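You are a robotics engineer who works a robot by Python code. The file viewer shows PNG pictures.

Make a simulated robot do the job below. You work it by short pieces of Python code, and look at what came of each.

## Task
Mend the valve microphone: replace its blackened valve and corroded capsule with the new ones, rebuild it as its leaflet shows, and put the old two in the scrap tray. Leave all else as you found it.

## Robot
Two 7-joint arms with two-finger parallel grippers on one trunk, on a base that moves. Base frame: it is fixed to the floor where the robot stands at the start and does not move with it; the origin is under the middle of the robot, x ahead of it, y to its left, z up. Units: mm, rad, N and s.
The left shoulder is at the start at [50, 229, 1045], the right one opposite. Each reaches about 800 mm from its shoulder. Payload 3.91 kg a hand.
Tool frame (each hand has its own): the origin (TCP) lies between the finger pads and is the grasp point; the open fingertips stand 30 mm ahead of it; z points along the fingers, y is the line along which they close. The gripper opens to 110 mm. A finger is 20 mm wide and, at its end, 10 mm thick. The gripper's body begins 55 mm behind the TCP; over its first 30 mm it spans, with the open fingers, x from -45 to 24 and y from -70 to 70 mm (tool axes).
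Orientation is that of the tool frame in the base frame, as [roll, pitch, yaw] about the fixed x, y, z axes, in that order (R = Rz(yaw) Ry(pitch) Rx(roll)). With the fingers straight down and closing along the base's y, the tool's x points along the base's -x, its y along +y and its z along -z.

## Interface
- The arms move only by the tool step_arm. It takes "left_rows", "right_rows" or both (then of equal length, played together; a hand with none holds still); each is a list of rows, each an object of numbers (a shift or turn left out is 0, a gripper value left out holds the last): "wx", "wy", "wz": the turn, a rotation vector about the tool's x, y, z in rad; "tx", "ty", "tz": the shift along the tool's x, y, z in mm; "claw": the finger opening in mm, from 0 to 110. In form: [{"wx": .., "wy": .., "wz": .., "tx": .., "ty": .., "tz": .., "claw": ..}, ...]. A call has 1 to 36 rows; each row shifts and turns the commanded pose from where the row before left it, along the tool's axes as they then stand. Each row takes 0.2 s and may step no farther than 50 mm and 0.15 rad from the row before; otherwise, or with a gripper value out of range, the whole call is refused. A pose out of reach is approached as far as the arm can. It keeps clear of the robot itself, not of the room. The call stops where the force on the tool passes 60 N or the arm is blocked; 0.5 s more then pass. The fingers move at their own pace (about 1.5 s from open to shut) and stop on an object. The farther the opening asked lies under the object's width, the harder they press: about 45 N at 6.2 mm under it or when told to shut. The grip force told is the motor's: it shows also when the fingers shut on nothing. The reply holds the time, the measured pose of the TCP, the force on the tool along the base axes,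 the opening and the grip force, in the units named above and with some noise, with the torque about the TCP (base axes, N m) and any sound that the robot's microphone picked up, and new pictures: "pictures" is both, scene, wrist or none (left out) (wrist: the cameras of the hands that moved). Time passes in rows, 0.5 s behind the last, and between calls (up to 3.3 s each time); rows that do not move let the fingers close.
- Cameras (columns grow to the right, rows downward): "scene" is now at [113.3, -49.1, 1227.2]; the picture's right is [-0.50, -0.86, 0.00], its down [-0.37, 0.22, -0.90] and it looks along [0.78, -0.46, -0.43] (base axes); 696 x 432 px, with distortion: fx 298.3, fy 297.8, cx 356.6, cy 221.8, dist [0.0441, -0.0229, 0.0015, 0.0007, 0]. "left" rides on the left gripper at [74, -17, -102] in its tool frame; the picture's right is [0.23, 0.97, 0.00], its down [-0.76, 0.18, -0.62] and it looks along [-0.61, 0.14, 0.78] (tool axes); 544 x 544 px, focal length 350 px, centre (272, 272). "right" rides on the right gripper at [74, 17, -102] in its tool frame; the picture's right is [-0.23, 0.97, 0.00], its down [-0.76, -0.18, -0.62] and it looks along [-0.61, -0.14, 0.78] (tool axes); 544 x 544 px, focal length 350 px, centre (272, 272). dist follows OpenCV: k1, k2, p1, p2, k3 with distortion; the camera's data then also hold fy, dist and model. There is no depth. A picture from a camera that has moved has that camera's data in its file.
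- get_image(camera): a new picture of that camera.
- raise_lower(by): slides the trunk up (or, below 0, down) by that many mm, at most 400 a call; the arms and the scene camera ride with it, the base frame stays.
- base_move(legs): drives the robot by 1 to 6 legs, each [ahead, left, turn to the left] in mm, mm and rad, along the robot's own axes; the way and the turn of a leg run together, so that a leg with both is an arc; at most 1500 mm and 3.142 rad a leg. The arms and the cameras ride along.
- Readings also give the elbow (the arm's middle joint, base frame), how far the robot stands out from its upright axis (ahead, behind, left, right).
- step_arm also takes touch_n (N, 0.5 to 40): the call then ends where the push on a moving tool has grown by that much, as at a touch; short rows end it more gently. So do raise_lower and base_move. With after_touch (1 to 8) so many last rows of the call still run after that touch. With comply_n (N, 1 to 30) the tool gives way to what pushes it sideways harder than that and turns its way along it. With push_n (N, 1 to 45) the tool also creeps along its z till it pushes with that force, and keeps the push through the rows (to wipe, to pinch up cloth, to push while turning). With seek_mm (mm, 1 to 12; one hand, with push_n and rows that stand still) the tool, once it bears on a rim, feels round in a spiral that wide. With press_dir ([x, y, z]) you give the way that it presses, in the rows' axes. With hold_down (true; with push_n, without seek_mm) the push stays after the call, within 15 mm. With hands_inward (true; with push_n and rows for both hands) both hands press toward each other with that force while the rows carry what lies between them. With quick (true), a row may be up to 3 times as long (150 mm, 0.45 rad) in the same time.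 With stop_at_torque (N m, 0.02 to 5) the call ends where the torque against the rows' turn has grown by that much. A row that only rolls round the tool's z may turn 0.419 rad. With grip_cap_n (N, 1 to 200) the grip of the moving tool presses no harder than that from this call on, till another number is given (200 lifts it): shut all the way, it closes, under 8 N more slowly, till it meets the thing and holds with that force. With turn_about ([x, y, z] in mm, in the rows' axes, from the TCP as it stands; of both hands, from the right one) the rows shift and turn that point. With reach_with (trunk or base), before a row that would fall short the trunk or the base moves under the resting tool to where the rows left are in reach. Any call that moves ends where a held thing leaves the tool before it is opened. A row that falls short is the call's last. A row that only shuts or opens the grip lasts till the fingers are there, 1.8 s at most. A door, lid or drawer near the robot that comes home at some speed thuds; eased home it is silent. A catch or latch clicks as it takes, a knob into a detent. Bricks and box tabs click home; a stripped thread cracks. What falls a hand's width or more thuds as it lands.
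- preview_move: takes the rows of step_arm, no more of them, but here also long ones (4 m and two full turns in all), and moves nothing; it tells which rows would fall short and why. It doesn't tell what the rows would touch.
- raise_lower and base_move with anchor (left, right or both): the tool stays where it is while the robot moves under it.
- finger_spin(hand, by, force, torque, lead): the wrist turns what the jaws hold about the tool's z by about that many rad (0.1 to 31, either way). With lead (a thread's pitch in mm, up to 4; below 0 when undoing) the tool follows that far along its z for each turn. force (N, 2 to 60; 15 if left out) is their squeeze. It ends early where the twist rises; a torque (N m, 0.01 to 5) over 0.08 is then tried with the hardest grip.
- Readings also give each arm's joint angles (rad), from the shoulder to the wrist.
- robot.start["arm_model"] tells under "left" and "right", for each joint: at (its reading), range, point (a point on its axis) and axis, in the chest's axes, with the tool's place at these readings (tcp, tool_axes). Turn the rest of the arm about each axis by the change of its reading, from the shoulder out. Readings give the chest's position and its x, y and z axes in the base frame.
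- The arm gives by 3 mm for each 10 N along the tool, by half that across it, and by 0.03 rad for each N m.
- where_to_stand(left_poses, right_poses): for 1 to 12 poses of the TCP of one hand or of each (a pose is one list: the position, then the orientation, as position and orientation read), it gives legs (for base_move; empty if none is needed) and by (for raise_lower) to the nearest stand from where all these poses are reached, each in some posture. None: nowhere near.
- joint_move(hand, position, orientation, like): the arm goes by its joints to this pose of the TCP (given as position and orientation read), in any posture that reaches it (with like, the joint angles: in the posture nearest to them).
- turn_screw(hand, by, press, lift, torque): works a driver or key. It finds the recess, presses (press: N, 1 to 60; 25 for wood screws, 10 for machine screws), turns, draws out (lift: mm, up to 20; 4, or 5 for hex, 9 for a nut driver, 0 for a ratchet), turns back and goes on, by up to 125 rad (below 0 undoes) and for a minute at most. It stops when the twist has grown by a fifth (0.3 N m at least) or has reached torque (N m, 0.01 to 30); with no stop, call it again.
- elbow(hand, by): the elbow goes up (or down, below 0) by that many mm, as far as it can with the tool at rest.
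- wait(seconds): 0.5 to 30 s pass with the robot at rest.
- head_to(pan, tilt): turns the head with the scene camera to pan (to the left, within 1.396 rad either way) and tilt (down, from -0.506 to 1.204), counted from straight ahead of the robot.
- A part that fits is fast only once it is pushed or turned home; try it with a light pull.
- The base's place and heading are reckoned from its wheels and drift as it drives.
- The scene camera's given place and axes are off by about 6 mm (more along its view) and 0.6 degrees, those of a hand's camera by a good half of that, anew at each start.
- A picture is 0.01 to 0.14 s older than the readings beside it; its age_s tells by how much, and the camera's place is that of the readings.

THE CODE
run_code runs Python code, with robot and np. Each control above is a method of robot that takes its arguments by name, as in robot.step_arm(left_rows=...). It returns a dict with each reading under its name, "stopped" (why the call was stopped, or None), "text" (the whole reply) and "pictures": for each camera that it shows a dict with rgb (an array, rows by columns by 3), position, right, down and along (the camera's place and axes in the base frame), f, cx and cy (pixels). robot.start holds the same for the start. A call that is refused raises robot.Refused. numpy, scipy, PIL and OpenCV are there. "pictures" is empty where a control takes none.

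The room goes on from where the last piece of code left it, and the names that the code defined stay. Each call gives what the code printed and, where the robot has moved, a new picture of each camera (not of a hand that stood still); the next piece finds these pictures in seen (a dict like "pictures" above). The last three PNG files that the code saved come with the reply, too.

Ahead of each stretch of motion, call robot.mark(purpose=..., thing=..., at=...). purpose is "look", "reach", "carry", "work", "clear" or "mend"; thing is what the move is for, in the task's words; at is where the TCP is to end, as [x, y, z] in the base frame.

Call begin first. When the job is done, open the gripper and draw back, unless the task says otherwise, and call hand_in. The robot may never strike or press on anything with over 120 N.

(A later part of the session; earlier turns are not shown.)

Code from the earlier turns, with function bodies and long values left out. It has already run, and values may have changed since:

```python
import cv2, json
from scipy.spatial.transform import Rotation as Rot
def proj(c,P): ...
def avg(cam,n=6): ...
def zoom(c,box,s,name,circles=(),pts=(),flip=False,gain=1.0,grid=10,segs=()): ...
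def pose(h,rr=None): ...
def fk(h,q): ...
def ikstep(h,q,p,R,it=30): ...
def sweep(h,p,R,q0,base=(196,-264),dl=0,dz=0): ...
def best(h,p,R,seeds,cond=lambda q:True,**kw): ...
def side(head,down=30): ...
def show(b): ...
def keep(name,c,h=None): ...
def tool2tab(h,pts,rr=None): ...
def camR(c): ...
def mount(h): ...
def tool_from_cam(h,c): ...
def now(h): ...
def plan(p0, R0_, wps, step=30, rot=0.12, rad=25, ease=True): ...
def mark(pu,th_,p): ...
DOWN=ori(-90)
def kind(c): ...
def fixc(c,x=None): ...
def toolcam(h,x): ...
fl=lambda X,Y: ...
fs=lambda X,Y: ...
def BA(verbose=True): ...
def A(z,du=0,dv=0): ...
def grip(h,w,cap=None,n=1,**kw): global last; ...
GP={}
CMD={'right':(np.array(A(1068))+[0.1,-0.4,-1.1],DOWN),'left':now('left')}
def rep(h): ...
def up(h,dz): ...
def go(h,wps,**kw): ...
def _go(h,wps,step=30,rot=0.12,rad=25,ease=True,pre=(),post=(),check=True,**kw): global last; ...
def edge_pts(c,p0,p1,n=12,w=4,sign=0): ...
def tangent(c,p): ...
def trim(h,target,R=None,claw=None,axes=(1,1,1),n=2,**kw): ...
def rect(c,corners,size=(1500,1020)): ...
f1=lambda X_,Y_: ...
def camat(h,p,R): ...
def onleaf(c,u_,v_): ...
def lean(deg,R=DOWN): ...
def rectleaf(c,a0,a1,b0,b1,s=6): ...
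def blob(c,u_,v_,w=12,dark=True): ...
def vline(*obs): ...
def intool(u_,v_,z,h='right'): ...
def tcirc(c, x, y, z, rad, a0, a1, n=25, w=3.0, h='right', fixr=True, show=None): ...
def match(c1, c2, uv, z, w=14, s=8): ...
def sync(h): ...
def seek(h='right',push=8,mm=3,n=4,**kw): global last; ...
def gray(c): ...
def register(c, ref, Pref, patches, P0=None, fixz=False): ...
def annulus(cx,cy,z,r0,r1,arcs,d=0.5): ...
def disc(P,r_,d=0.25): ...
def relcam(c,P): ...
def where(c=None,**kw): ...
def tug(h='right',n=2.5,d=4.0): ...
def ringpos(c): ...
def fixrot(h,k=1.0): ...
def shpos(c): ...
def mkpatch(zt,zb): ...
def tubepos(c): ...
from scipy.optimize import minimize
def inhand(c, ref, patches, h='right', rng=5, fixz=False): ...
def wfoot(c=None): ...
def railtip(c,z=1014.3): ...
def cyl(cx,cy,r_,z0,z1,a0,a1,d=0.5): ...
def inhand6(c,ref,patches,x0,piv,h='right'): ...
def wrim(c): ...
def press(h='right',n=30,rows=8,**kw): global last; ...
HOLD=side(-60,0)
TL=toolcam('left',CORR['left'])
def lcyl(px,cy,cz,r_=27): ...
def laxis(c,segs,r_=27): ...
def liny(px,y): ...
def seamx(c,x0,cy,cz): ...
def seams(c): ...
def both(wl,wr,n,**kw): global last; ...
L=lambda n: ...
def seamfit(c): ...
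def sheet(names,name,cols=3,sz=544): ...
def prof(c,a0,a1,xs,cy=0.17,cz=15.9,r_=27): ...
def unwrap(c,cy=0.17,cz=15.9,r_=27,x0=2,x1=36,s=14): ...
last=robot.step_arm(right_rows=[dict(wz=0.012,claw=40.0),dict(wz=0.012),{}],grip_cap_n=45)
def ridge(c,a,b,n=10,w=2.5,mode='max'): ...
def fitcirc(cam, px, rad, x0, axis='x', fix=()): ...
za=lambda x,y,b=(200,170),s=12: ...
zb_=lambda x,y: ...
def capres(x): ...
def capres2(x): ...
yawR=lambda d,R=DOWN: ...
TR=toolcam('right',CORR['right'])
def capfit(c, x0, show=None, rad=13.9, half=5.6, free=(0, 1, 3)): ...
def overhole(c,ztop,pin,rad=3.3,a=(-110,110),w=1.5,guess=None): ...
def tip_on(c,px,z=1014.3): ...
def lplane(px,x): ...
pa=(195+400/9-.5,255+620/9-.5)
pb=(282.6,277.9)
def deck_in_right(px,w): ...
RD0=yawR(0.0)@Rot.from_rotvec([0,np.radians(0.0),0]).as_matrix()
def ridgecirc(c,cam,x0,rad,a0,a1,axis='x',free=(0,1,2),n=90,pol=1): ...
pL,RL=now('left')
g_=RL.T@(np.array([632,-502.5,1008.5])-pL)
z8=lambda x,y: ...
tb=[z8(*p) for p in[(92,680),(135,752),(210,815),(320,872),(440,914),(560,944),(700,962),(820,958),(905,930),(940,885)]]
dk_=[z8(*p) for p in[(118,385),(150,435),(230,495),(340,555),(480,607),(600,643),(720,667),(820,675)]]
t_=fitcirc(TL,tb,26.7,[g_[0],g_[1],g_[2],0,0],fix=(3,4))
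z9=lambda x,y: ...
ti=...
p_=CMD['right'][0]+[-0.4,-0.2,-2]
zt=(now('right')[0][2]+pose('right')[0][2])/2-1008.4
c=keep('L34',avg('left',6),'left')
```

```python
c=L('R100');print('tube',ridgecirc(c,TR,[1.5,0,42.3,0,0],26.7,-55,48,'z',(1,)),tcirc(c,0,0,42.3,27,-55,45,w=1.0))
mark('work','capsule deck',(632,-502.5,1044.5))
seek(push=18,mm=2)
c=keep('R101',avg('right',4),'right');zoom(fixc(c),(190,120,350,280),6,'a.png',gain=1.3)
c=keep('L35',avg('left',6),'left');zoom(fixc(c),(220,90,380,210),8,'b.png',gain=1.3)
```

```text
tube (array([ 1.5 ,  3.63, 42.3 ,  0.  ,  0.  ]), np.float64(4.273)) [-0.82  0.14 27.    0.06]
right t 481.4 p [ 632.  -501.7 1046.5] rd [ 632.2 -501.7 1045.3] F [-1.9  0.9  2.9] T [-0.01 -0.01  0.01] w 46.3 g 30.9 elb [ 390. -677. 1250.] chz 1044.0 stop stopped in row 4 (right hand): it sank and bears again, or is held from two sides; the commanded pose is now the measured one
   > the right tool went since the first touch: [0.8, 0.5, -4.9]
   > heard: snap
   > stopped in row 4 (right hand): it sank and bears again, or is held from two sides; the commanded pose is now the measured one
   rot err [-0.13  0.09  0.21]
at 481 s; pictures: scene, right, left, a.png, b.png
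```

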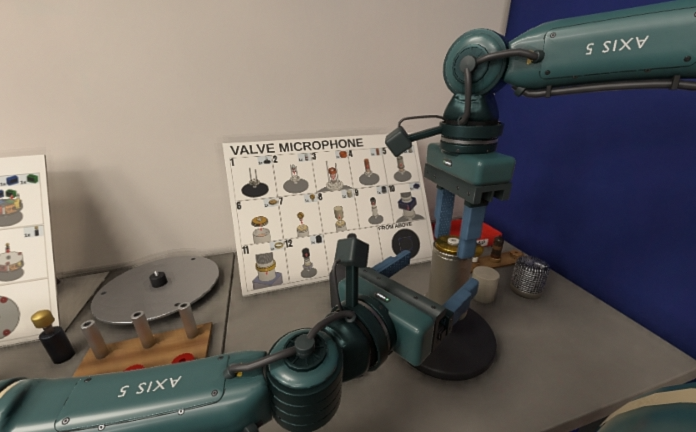

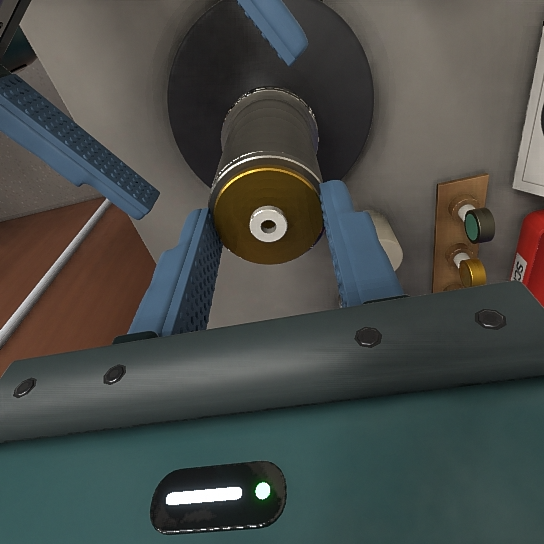

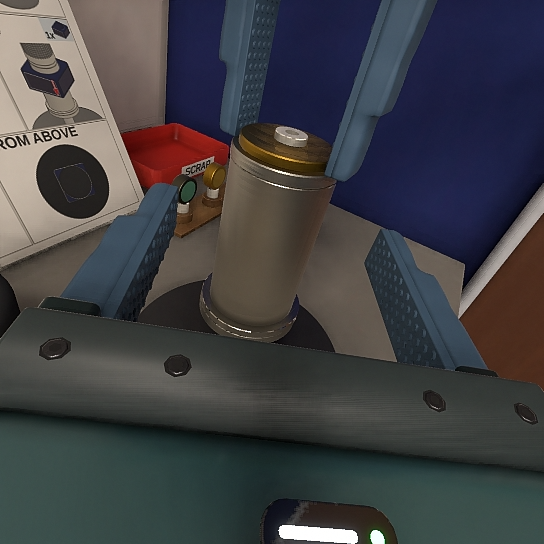

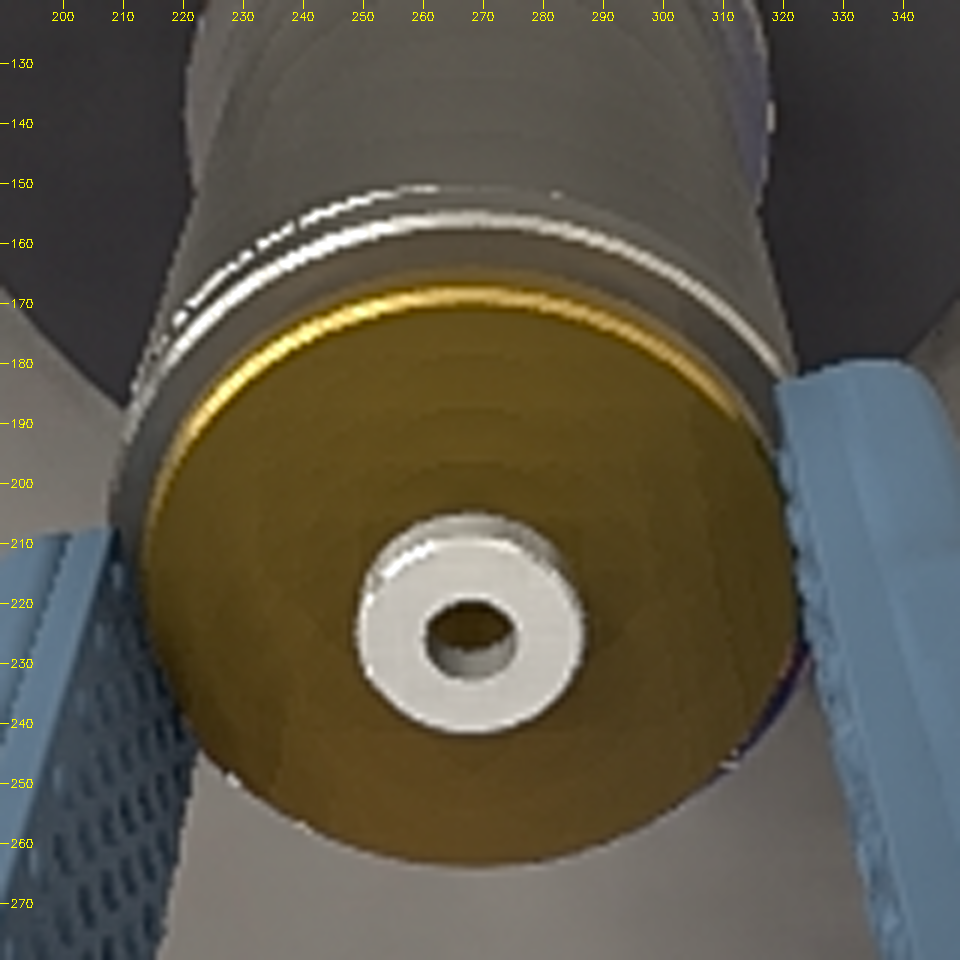

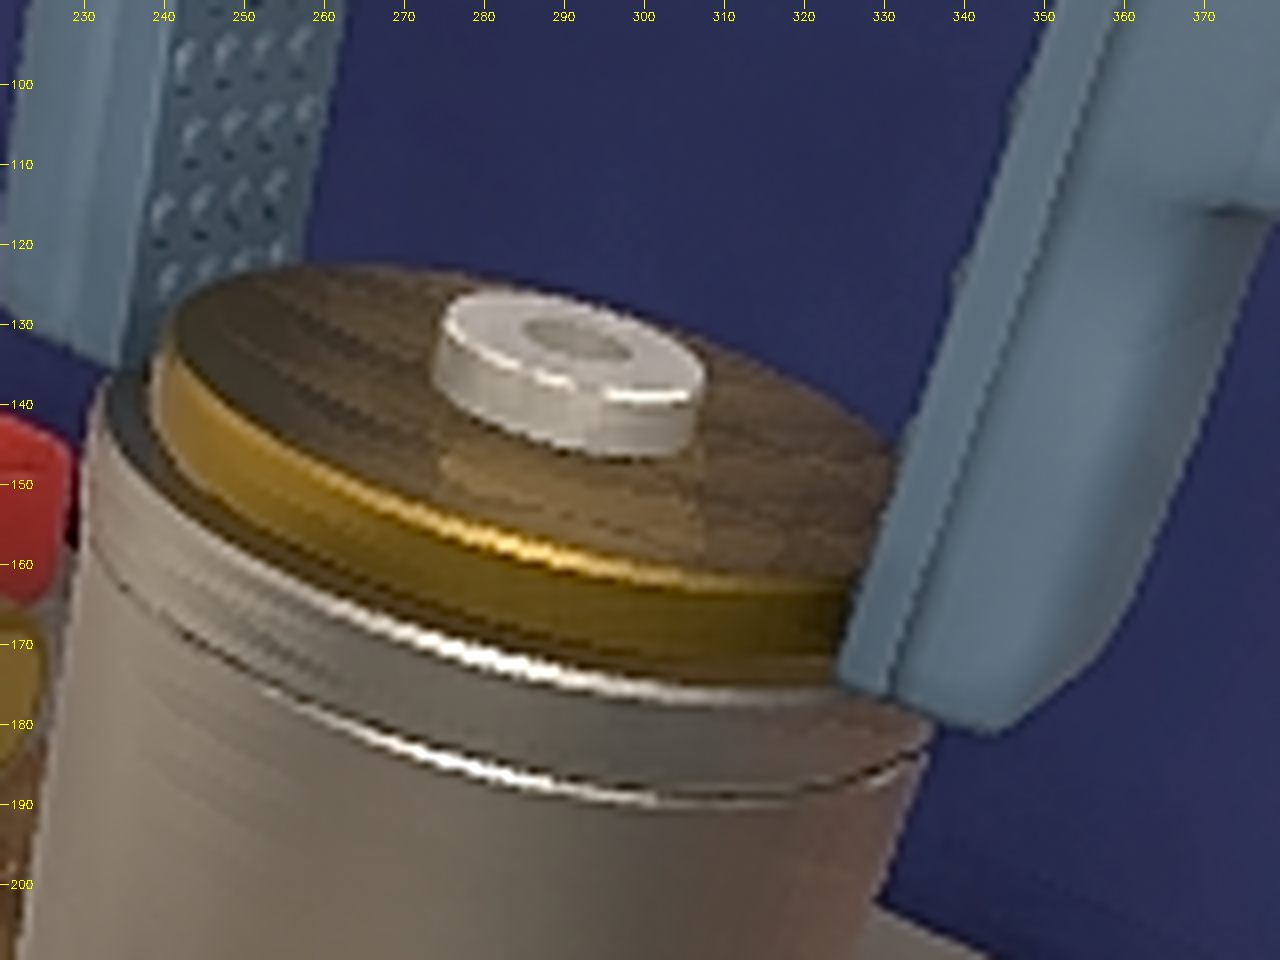

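```python
mark('work','capsule deck',CMD['right'][0])
go('right',[(up('right',2.6),)],step=0.5,ease=False,touch_n=7,check=False,post=[{},{}])
print(last.get('right_mean force'))
c=keep('L36',avg('left',6),'left');zoom(fixc(c),(220,90,380,210),8,'b.png',gain=1.3)
```

```text
right t 483.1 p [ 632.  -501.8 1046.5] rd [ 632.2 -501.7 1045.3] F [-2.1  2.3 -0.3] T [ 0.   -0.07 -0.03] w 46.3 g 30.7 elb [ 390. -677. 1250.] chz 1044.2 stop None
   err [-0.1 -0.1 -2. ] [ 0.04  0.01 -0.  ]
[-2.76, 0.92, -0.2]
at 483 s; pictures: scene, left, b.png
```

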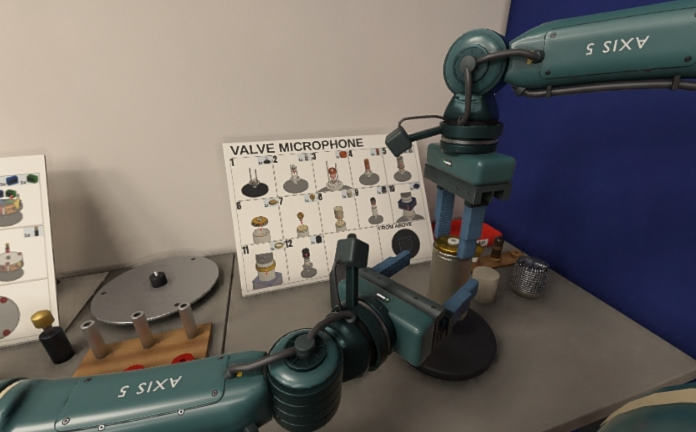

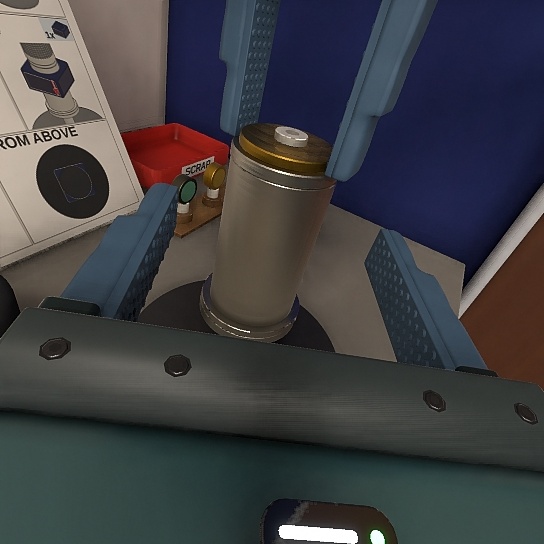

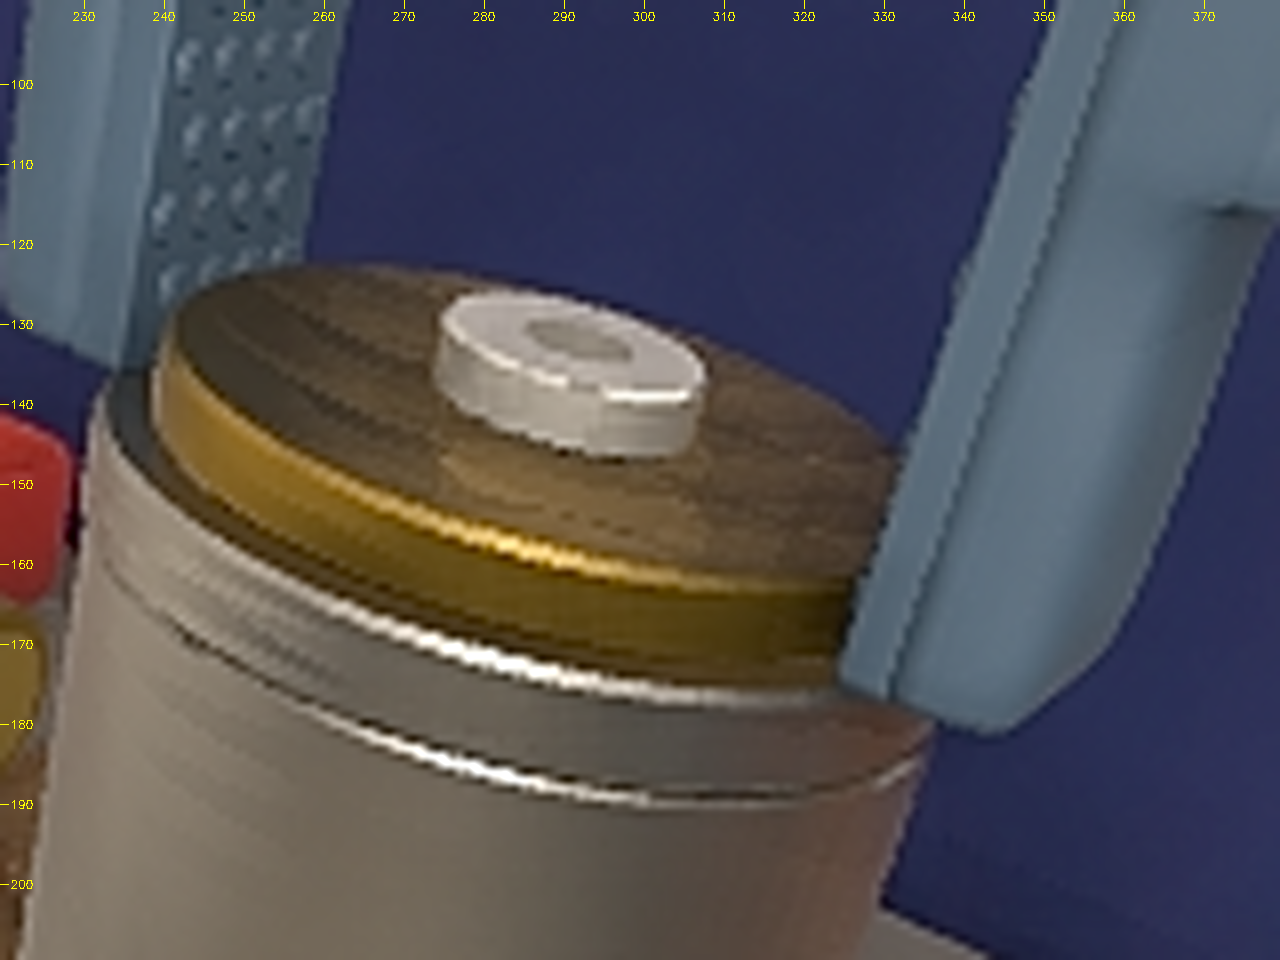

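```python
go('right',[(up('right',2.5),)],step=0.5,ease=False,touch_n=3.5,check=False,post=[{},{}])
print(last.get('right_mean force'))
c=keep('L37',avg('left',6),'left');zoom(fixc(c),(220,90,380,210),6,'b.png',gain=1.3)
c=keep('R102',avg('right',4),'right')
for n in ('R93','R101','R99'):
    pass
zoom(fixc(c),(430,190,510,310),8,'a.png',gain=1.3)
```

```text
right t 484.8 p [ 631.5 -501.3 1045.9] rd [ 632.4 -501.7 1045.4] F [0.1 1.2 0. ] T [0.01 0.03 0.  ] w 46.3 g 31.4 elb [ 391. -677. 1251.] chz 1044.3 stop stopped in row 6 (right hand): the force on the tool changed by as much as was asked; the commanded pose now lies on the row's line, as far along as the tool got
   > stopped in row 6 (right hand): the force on the tool changed by as much as was asked; the commanded pose now lies on the row's line, as far along as the tool got
None
at 485 s; pictures: scene, b.png, a.png
```

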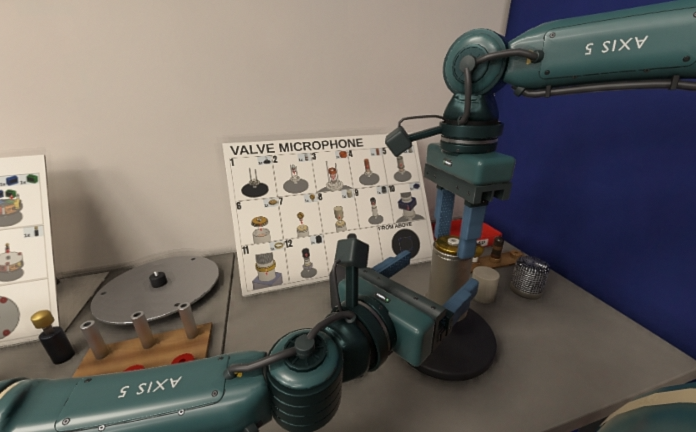

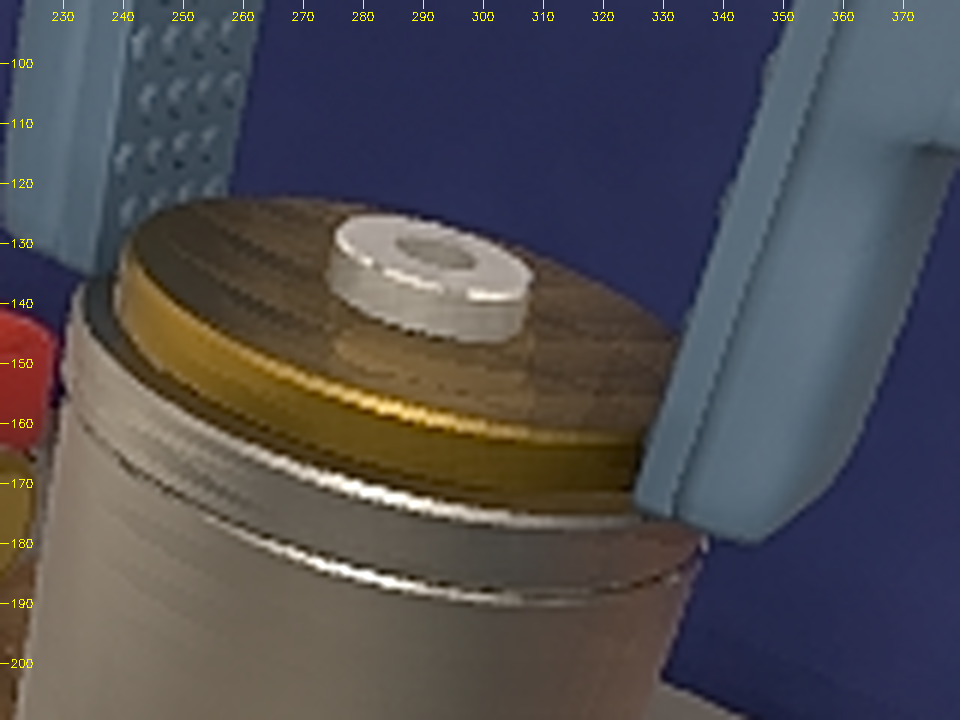

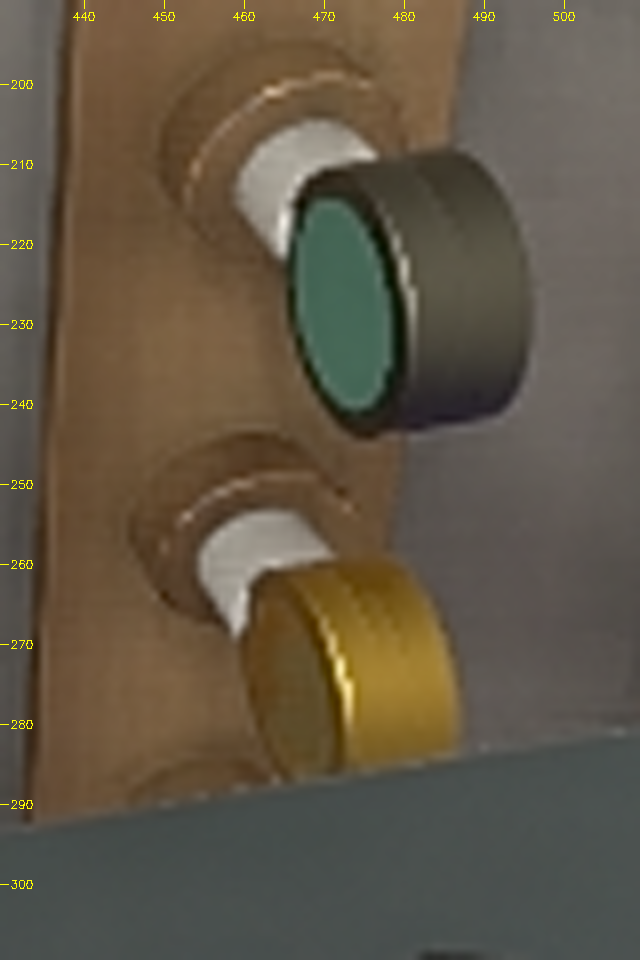

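```python
DK=now('right')[0].copy();print(DK)
mark('clear','capsule deck',up('right',30))
grip('right',55)
mark('reach','new capsule',(790,-676,910))
go('right',[(up('right',35),DOWN,55),((720,-600,1060),DOWN,36),((790,-674,990),DOWN,28),((790,-674,945),DOWN,28)],step=40,rad=35)
c=keep('R103',avg('right',4),'right')
print(capfit(c,[0,0,56,0],'a.png',rad=14.7,half=5.9,free=(0,1,3)))
```

```text
[ 631.505 -501.253 1045.889]
right t 485.3 p [ 631.5 -501.3 1045.8] rd [ 632.4 -501.8 1045.4] F [0.4 0.3 0.7] T [-0.01 -0.03  0.01] w 55.6 g 0.1 elb [ 391. -677. 1251.] chz 1044.2 stop None
right t 487.8 p [ 792.7 -672.2  945.1] rd [ 791.9 -673.1  944.8] F [ 0.1 -0.2 -0.4] T [ 0.03  0.   -0.02] w 28.3 g 0.1 elb [ 493. -669. 1174.] chz 1044.2 stop None
   err [2.7 1.8 0.1] [0.36 0.03 0.  ]
(array([-4.17, -1.26, 56.  , -1.52, 14.7 ,  5.9 ]), np.float64(14.47))
at 488 s; pictures: scene, right, a.png
```

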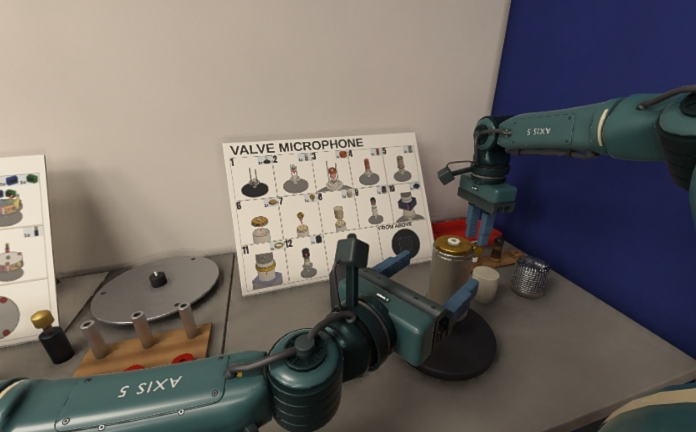

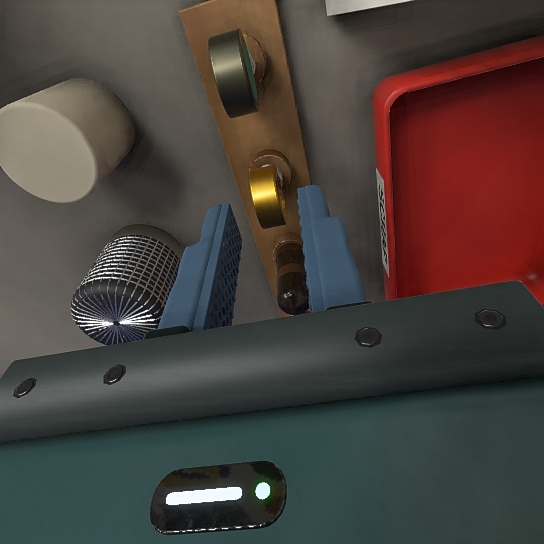

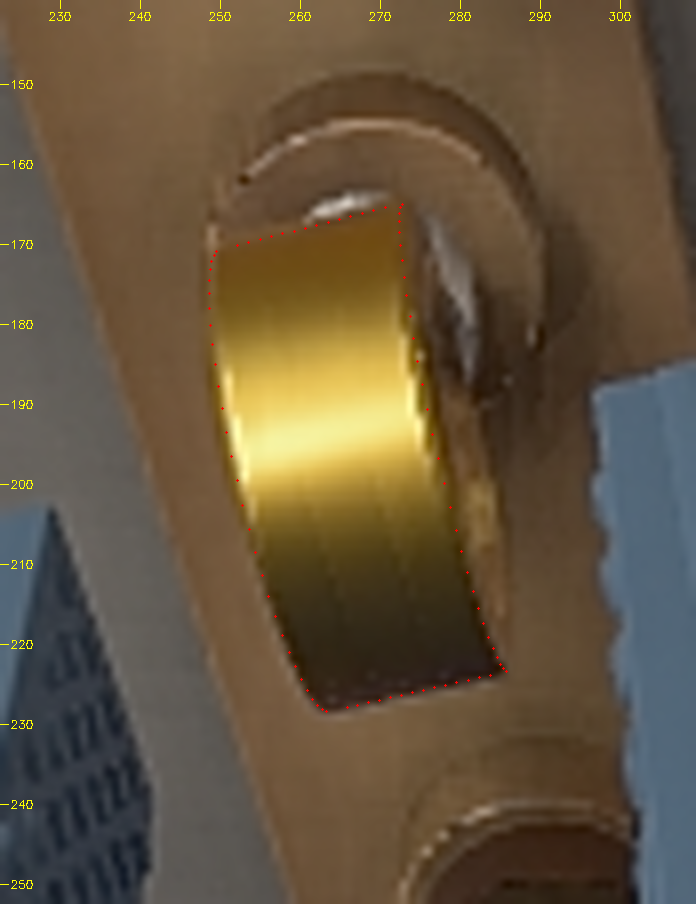

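```python
RN=yawR(1.0)
go('right',[(CMD['right'][0]+[-1.0,-3.0,-15],RN,26),(CMD['right'][0]+[-1.0,-3.0,-34.8],RN,24)],step=10,rad=5)
c=keep('R104',avg('right',4),'right')
print(capfit(c,[0,0,20.7,0],'a.png',rad=14.7,half=5.9,free=(0,1,3)),tcirc(c,0,0,45.7,13,-75,75,w=1.5))
```

```text
right t 489.3 p [ 787.6 -676.1  908.7] rd [ 788.7 -678.4  909.3] F [-0.6 -0.4  0. ] T [ 0.01 -0.    0.  ] w 24.1 g 0.1 elb [ 493. -672. 1163.] chz 1044.2 stop None
   err [-1.4  0.9 -1.5] [ 0.31  0.08 -0.21]
(array([ 0.4 ,  0.86, 20.7 , -0.19, 14.7 ,  5.9 ]), np.float64(13.57)) [-0.83  1.32 13.    0.21]
at 489 s; pictures: scene, right, a.png
```

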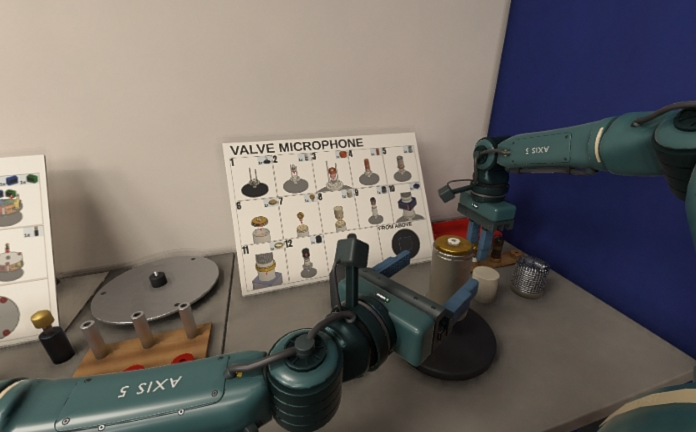

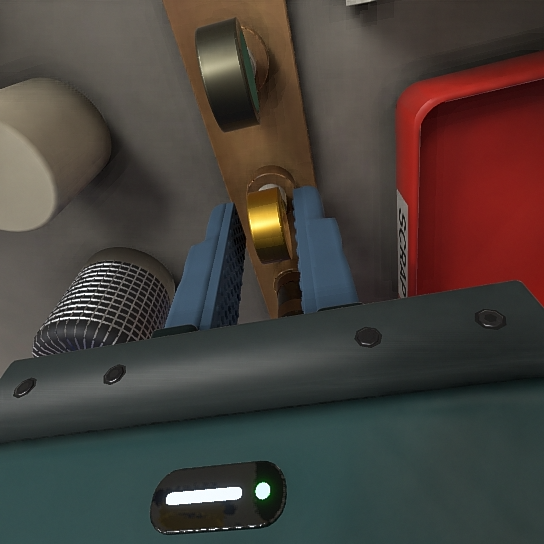

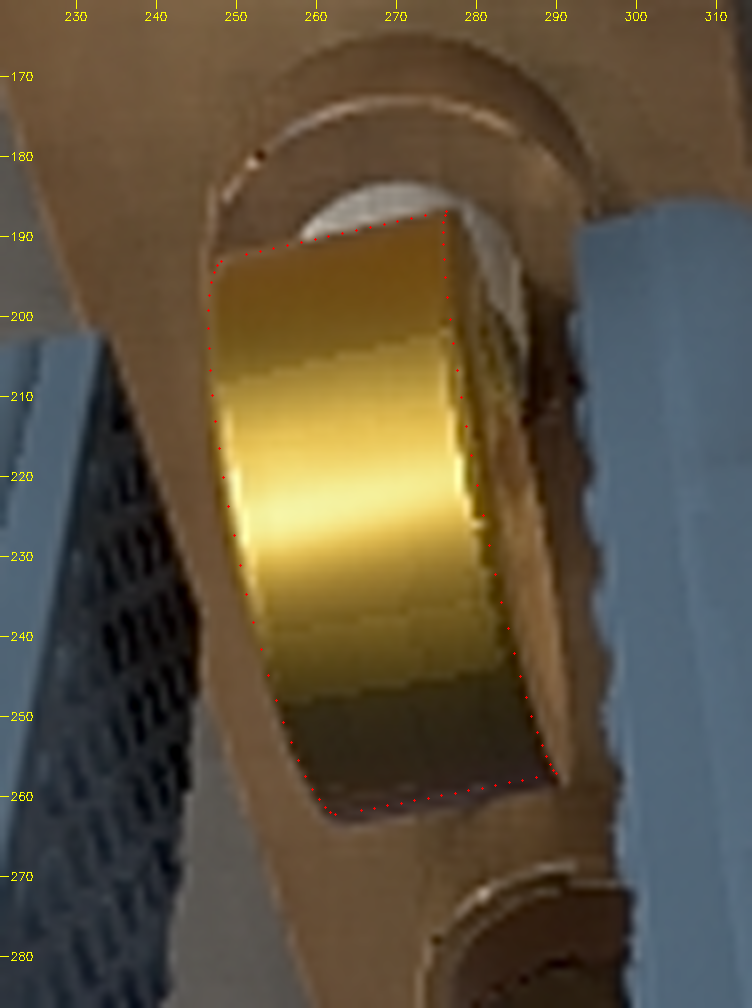

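```python
go('right',[(CMD['right'][0]+[0.7,0.2,1.3],RN,16)],step=0.8,ease=False,check=False)
grip('right',4,cap=24,n=2)
c=keep('R105',avg('right',4),'right');GP['newcap']=now('right')
print(capfit(c,[0.5,0,20.7,0],'a.png',rad=14.7,half=5.9,free=(0,1,3)),tcirc(c,0,0,45.7,11.7,-75,75,w=1.5))
mark('carry','new capsule',(632,-502,1069))
go('right',[(up('right',11),)],step=1.5,ease=False,touch_n=8,check=False)
c=keep('R106',avg('right',4),'right')
```

```text
right t 490.1 p [ 790.7 -676.7  911.8] rd [ 789.7 -675.9  910.6] F [-0.2 -0.7  0.1] T [ 0.01 -0.04 -0.03] w 15.9 g 0.1 elb [ 495. -673. 1164.] chz 1044.2 stop None
   err [1.  0.1 0.3] [ 0.25  0.16 -0.13]
right t 491.2 p [ 790.7 -676.7  911.8] rd [ 789.7 -675.9  910.6] F [0.5 0.9 0.1] T [-0.02 -0.03 -0.03] w 11.5 g 20.8 elb [ 495. -673. 1164.] chz 1044.2 stop None
(array([ 0.2 , -0.77, 20.7 ,  1.47, 14.7 ,  5.9 ]), np.float64(12.76)) [ 0.52  0.63 11.7   0.19]
right t 493.2 p [ 789.2 -676.   921.2] rd [ 790.2 -675.6  920.8] F [-0.2 -0.4 -0.2] T [-0.01  0.    0.03] w 11.5 g 20.5 elb [ 492. -671. 1169.] chz 1044.2 stop None
   err [-0.5  0.8 -1.3] [ 0.34  0.11 -0.18]
at 493 s; pictures: scene, right, a.png
```

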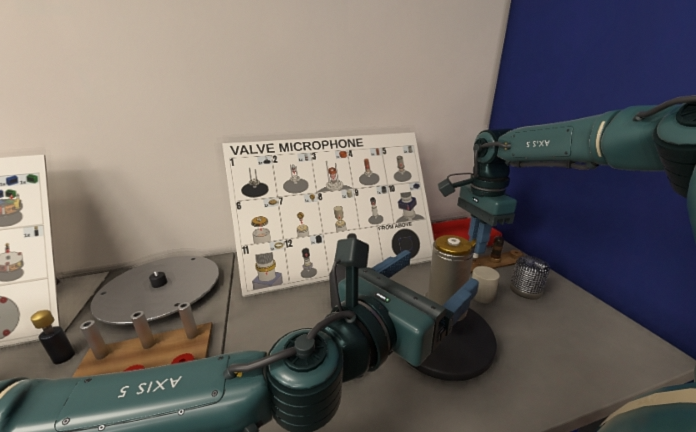

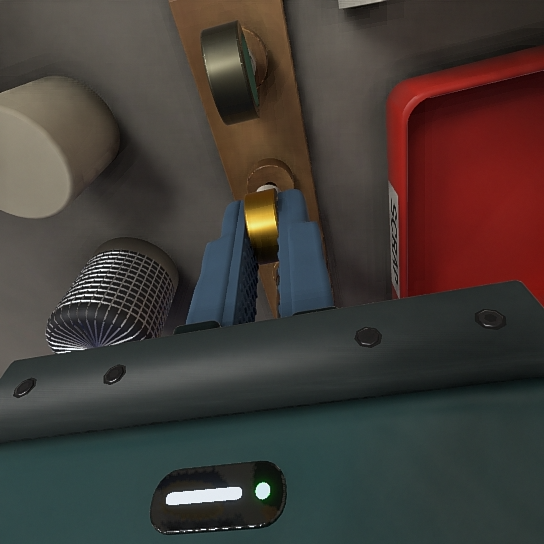

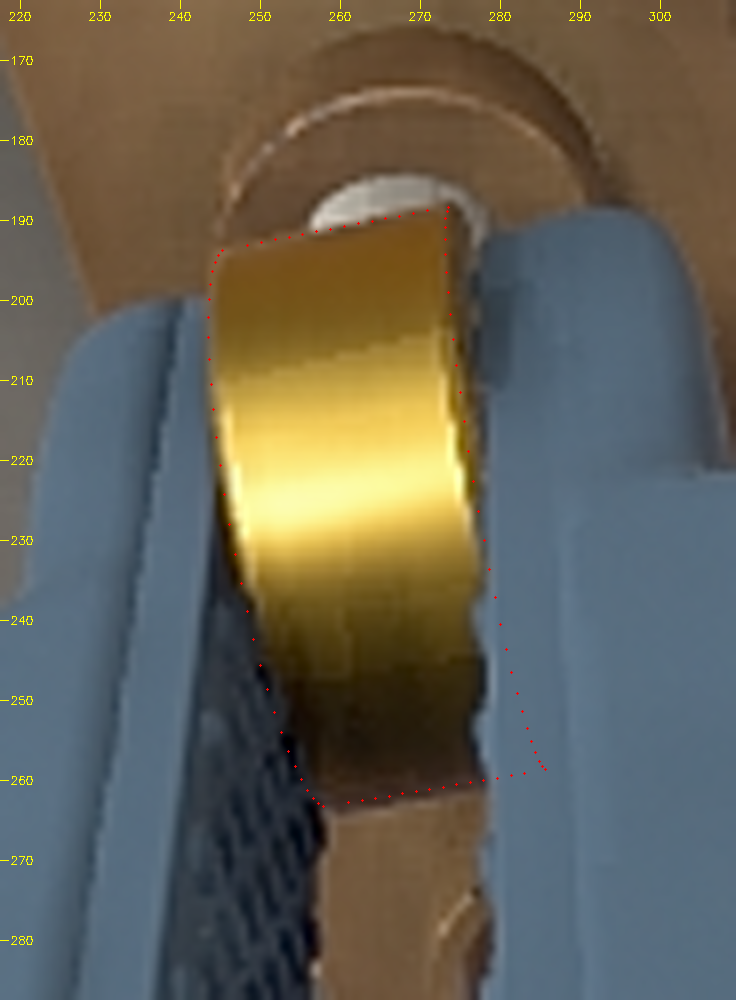

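```python
PIN=np.array([0.0,-0.25,53.3])
go('right',[(up('right',60),RN),((730,-590,1090),RN),((634,-505,1125),RN),((632.3,-501,1089),RN)],step=40,rad=35)
c=keep('R107',avg('right',4),'right')
d=overhole(c,1023.7,PIN,w=2.5)
d2=overhole(c,1015.0,PIN,rad=27,a=(-70,60),w=2.0)
zoom(fixc(c),(200,110,340,270),7,'a.png',gain=1.3)
c=keep('L38',avg('left',6),'left');zoom(fixc(c),(230,40,370,190),7,'b.png',gain=1.3)
```

```text
right t 495.9 p [ 629.5 -501.6 1089.8] rd [ 628.7 -501.  1089.2] F [-0.2  0.9  0.4] T [-0.01  0.    0.  ] w 11.5 g 21.2 elb [ 379. -670. 1260.] chz 1044.2 stop None
   err [-2.8 -0.6  0.8] [ 0.33  0.22 -0.1 ]
   hole [ 2.6  -0.19  3.3   0.23] zt 65.8 move [ -0.03   2.67 -12.5 ]
   hole [-1.85  1.62 27.    0.17] zt 74.5 move [  1.82  -1.7  -21.23]
at 496 s; pictures: scene, right, a.png, b.png
```

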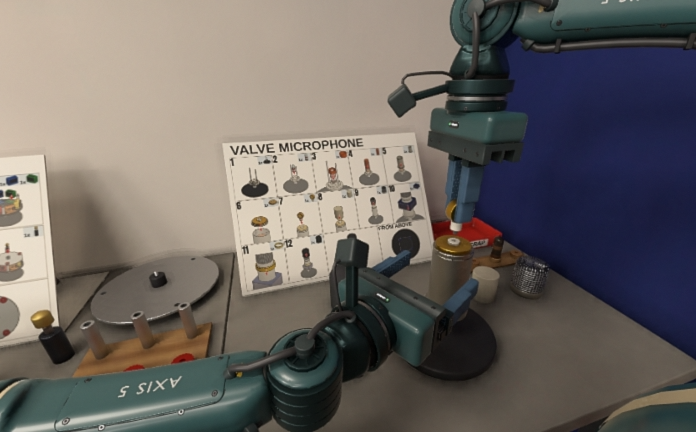

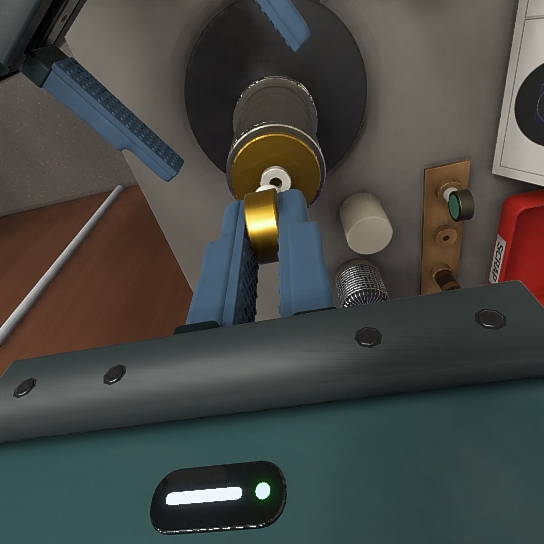

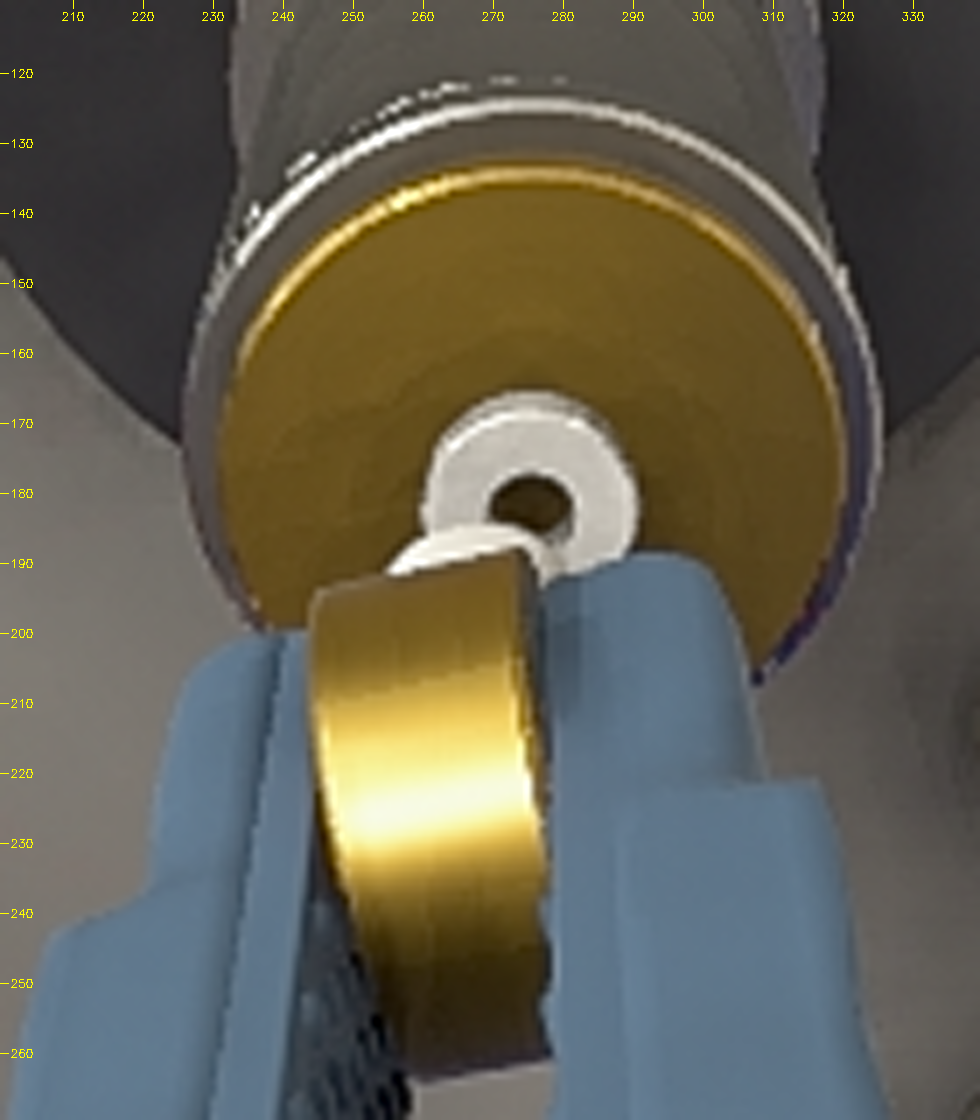

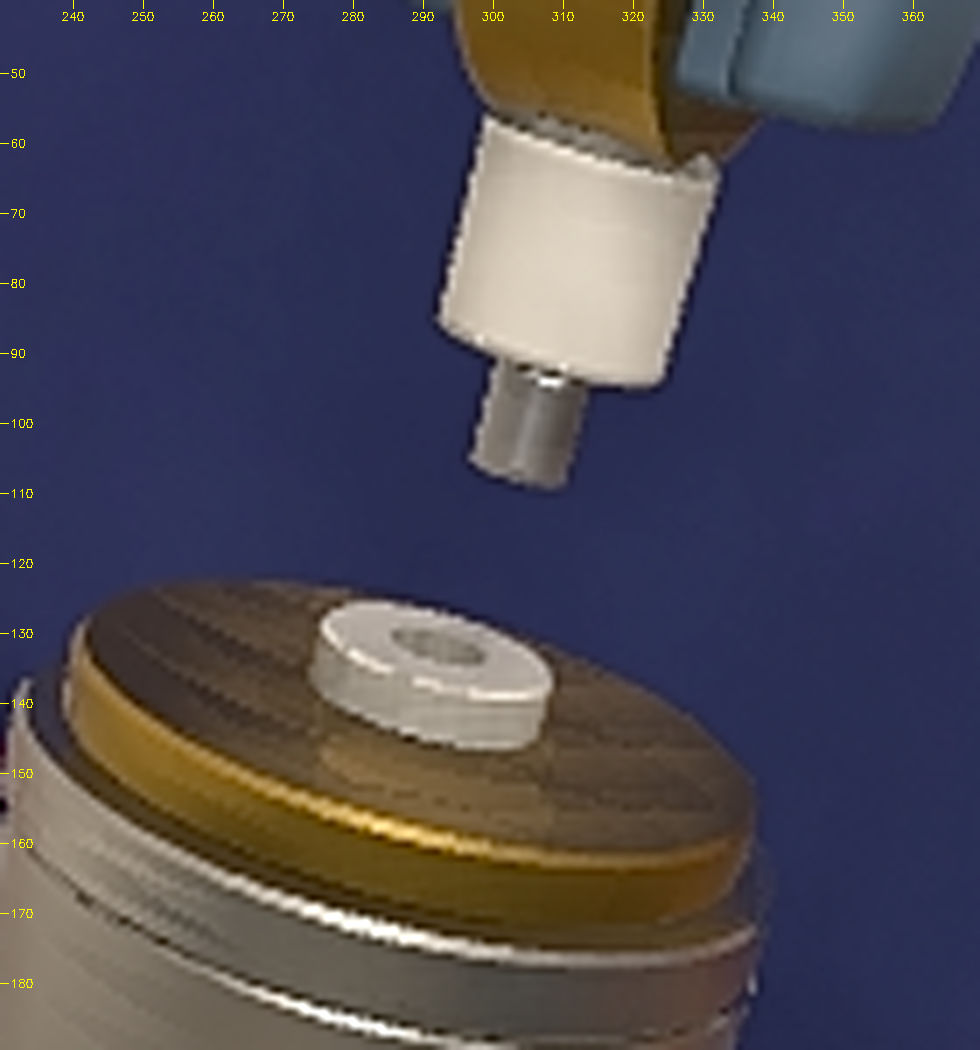

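```python
g_=intool(275.6,183.2,65.8);print(g_)
d=overhole(L('R107'),1023.7,PIN,guess=g_,w=1.0,a=(-60,100))
def deckoff(c,pin):
    p,R=tool_from_cam('right',c);zt=(p[2]+c['tool'][0][2])/2-1015.1
    g0=R.T@(np.array([631.8,-501.7,1015.1])-p)
    x,q=ridgecirc(c,TR,[g0[0],g0[1],zt,0,0],26.6,-62,55,'z',(0,1));x2,q2=ridgecirc(c,TR,[x[0],x[1],zt-4.9,0,0],23.0,-62,55,'z',(0,1))
    d=R@(np.array([x[0],x[1],zt])-pin);d2=R@(np.array([x2[0]-0.35,x2[1],zt-4.9])-pin);print('   deck',x[:3],q,'gold',x2[:2],q2,'move',d[:2].round(2),d2[:2].round(2));return (d+d2)/2
d_=deckoff(L('R107'),PIN)
d=(d+d_)/2
go('right',[(CMD['right'][0]+[0.7*d[0],0.7*d[1],-9.5],)],step=3,ease=False)
c=keep('R108',avg('right',4),'right');d=deckoff(c,PIN)
c=keep('L39',avg('left',6),'left');zoom(fixc(c),(250,70,340,160),10,'b.png',gain=1.3)
```

```text
[-1.923  2.999 65.8  ]
   hole [-1.88  2.88  3.3   0.07] zt 65.8 move [  3.11  -1.76 -12.54]
   deck [-1.6   3.   74.42] 5.017 gold [-1.12  2.97] 4.864 move [ 3.19 -1.43] [ 3.18 -1.33]
right t 497.1 p [ 631.8 -502.9 1080.9] rd [ 632.9 -504.2 1079. ] F [-0.5 -0.2 -0.7] T [ 0.03  0.04 -0.03] w 11.5 g 21.0 elb [ 383. -668. 1260.] chz 1044.2 stop None
   err [-2.7 -0.8  1.4] [ 0.34  0.13 -0.16]
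   deck [ 0.64 -0.8  64.85] 5.065 gold [ 1.11 -0.82] 4.941 move [-0.59  0.7 ] [-0.6   0.79]
at 497 s; pictures: scene, right, left, b.png
```

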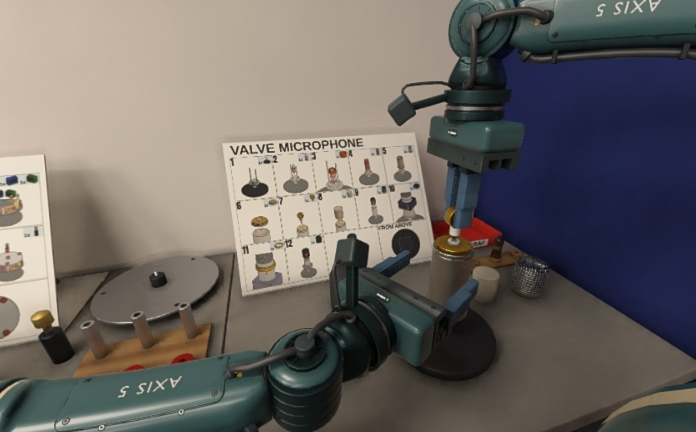

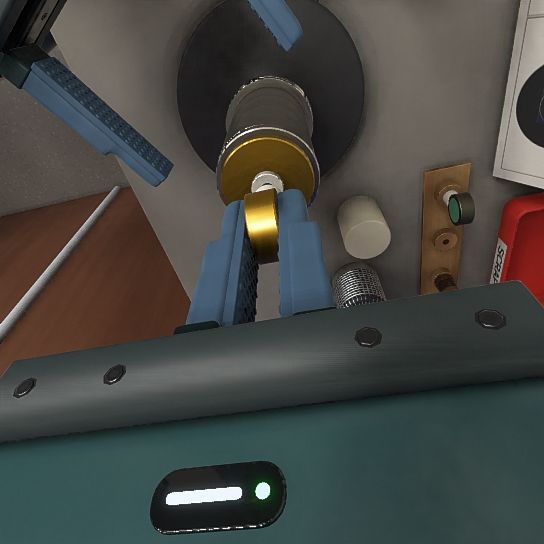

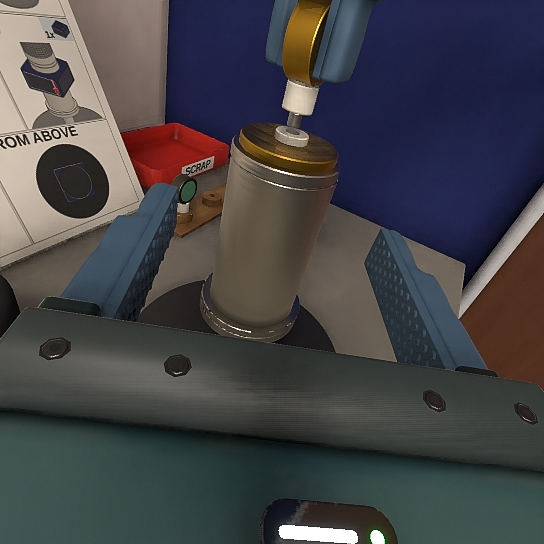

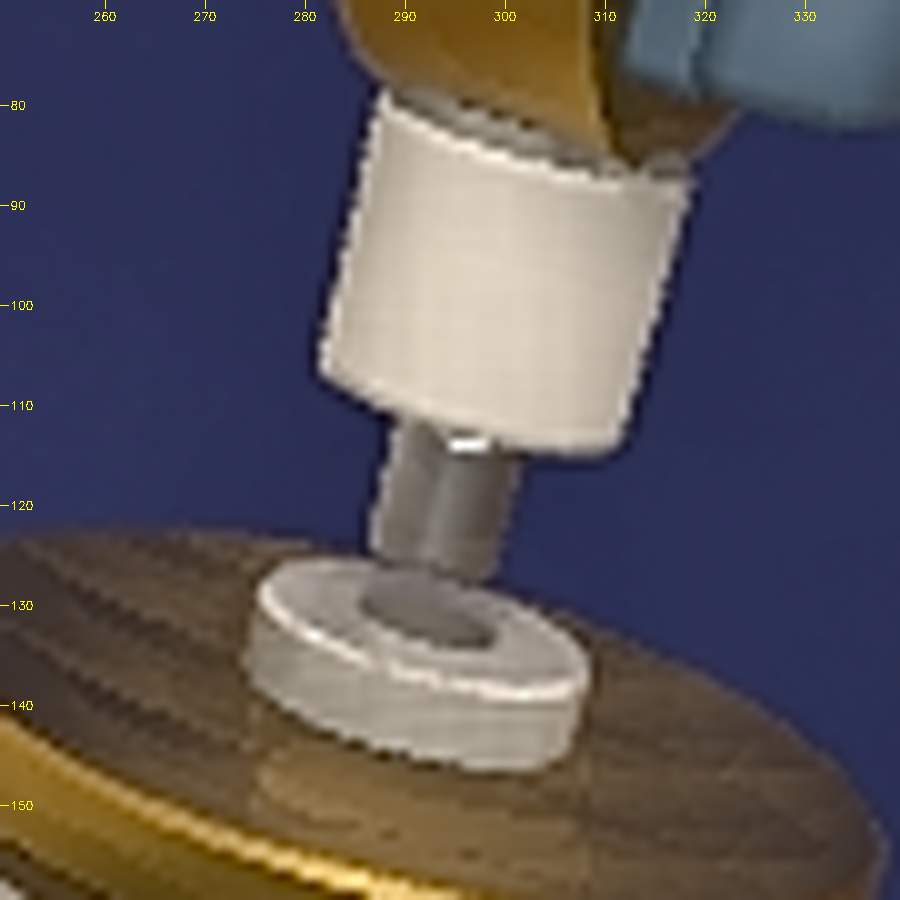

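```python
mark('work','new capsule',(632,-502,1070))
p_=CMD['right'][0]+[-0.4,0.5,-1]
go('right',[(p_,),(p_+[0,0,-9],)],step=1.0,rad=0.3,ease=False,touch_n=2.5,check=False)
seek(push=13,mm=2)
c=keep('R109',avg('right',4),'right');d=deckoff(c,PIN)
c=keep('L40',avg('left',6),'left');zoom(fixc(c),(240,20,350,170),7,'b.png',gain=1.3)
```

```text
right t 498.7 p [ 632.5 -503.1 1077.5] rd [ 632.6 -503.9 1077.1] F [0.2 0.1 0.8] T [-0.01 -0.02  0.01] w 11.5 g 20.8 elb [ 382. -669. 1262.] chz 1044.2 stop stopped in row 6 (right hand): the force on the tool changed by as much as was asked; the commanded pose now lies on the row's line, as far along as the tool got
   > stopped in row 6 (right hand): the force on the tool changed by as much as was asked; the commanded pose now lies on the row's line, as far along as the tool got
right t 502.1 p [ 632.1 -501.8 1070.7] rd [ 632.1 -503.2 1071.3] F [-2.2  0.5  0.4] T [-0.01  0.03  0.01] w 11.5 g 21.0 elb [ 384. -671. 1258.] chz 1043.9 stop stopped in row 4 (right hand): it sank and bears again, or is held from two sides; the commanded pose is now the measured one
   > the right tool went since the first touch: [-0.3, 0.1, -6.9]
   > heard: snap
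   > stopped in row 4 (right hand): it sank and bears again, or is held from two sides; the commanded pose is now the measured one
   rot err [-0.02  0.01 -0.22]
   deck [ 0.37 -0.36 55.92] 5.095 gold [ 0.77 -0.4 ] 4.949 move [-0.12  0.37] [-0.16  0.42]
at 502 s; pictures: scene, right, left, b.png
```

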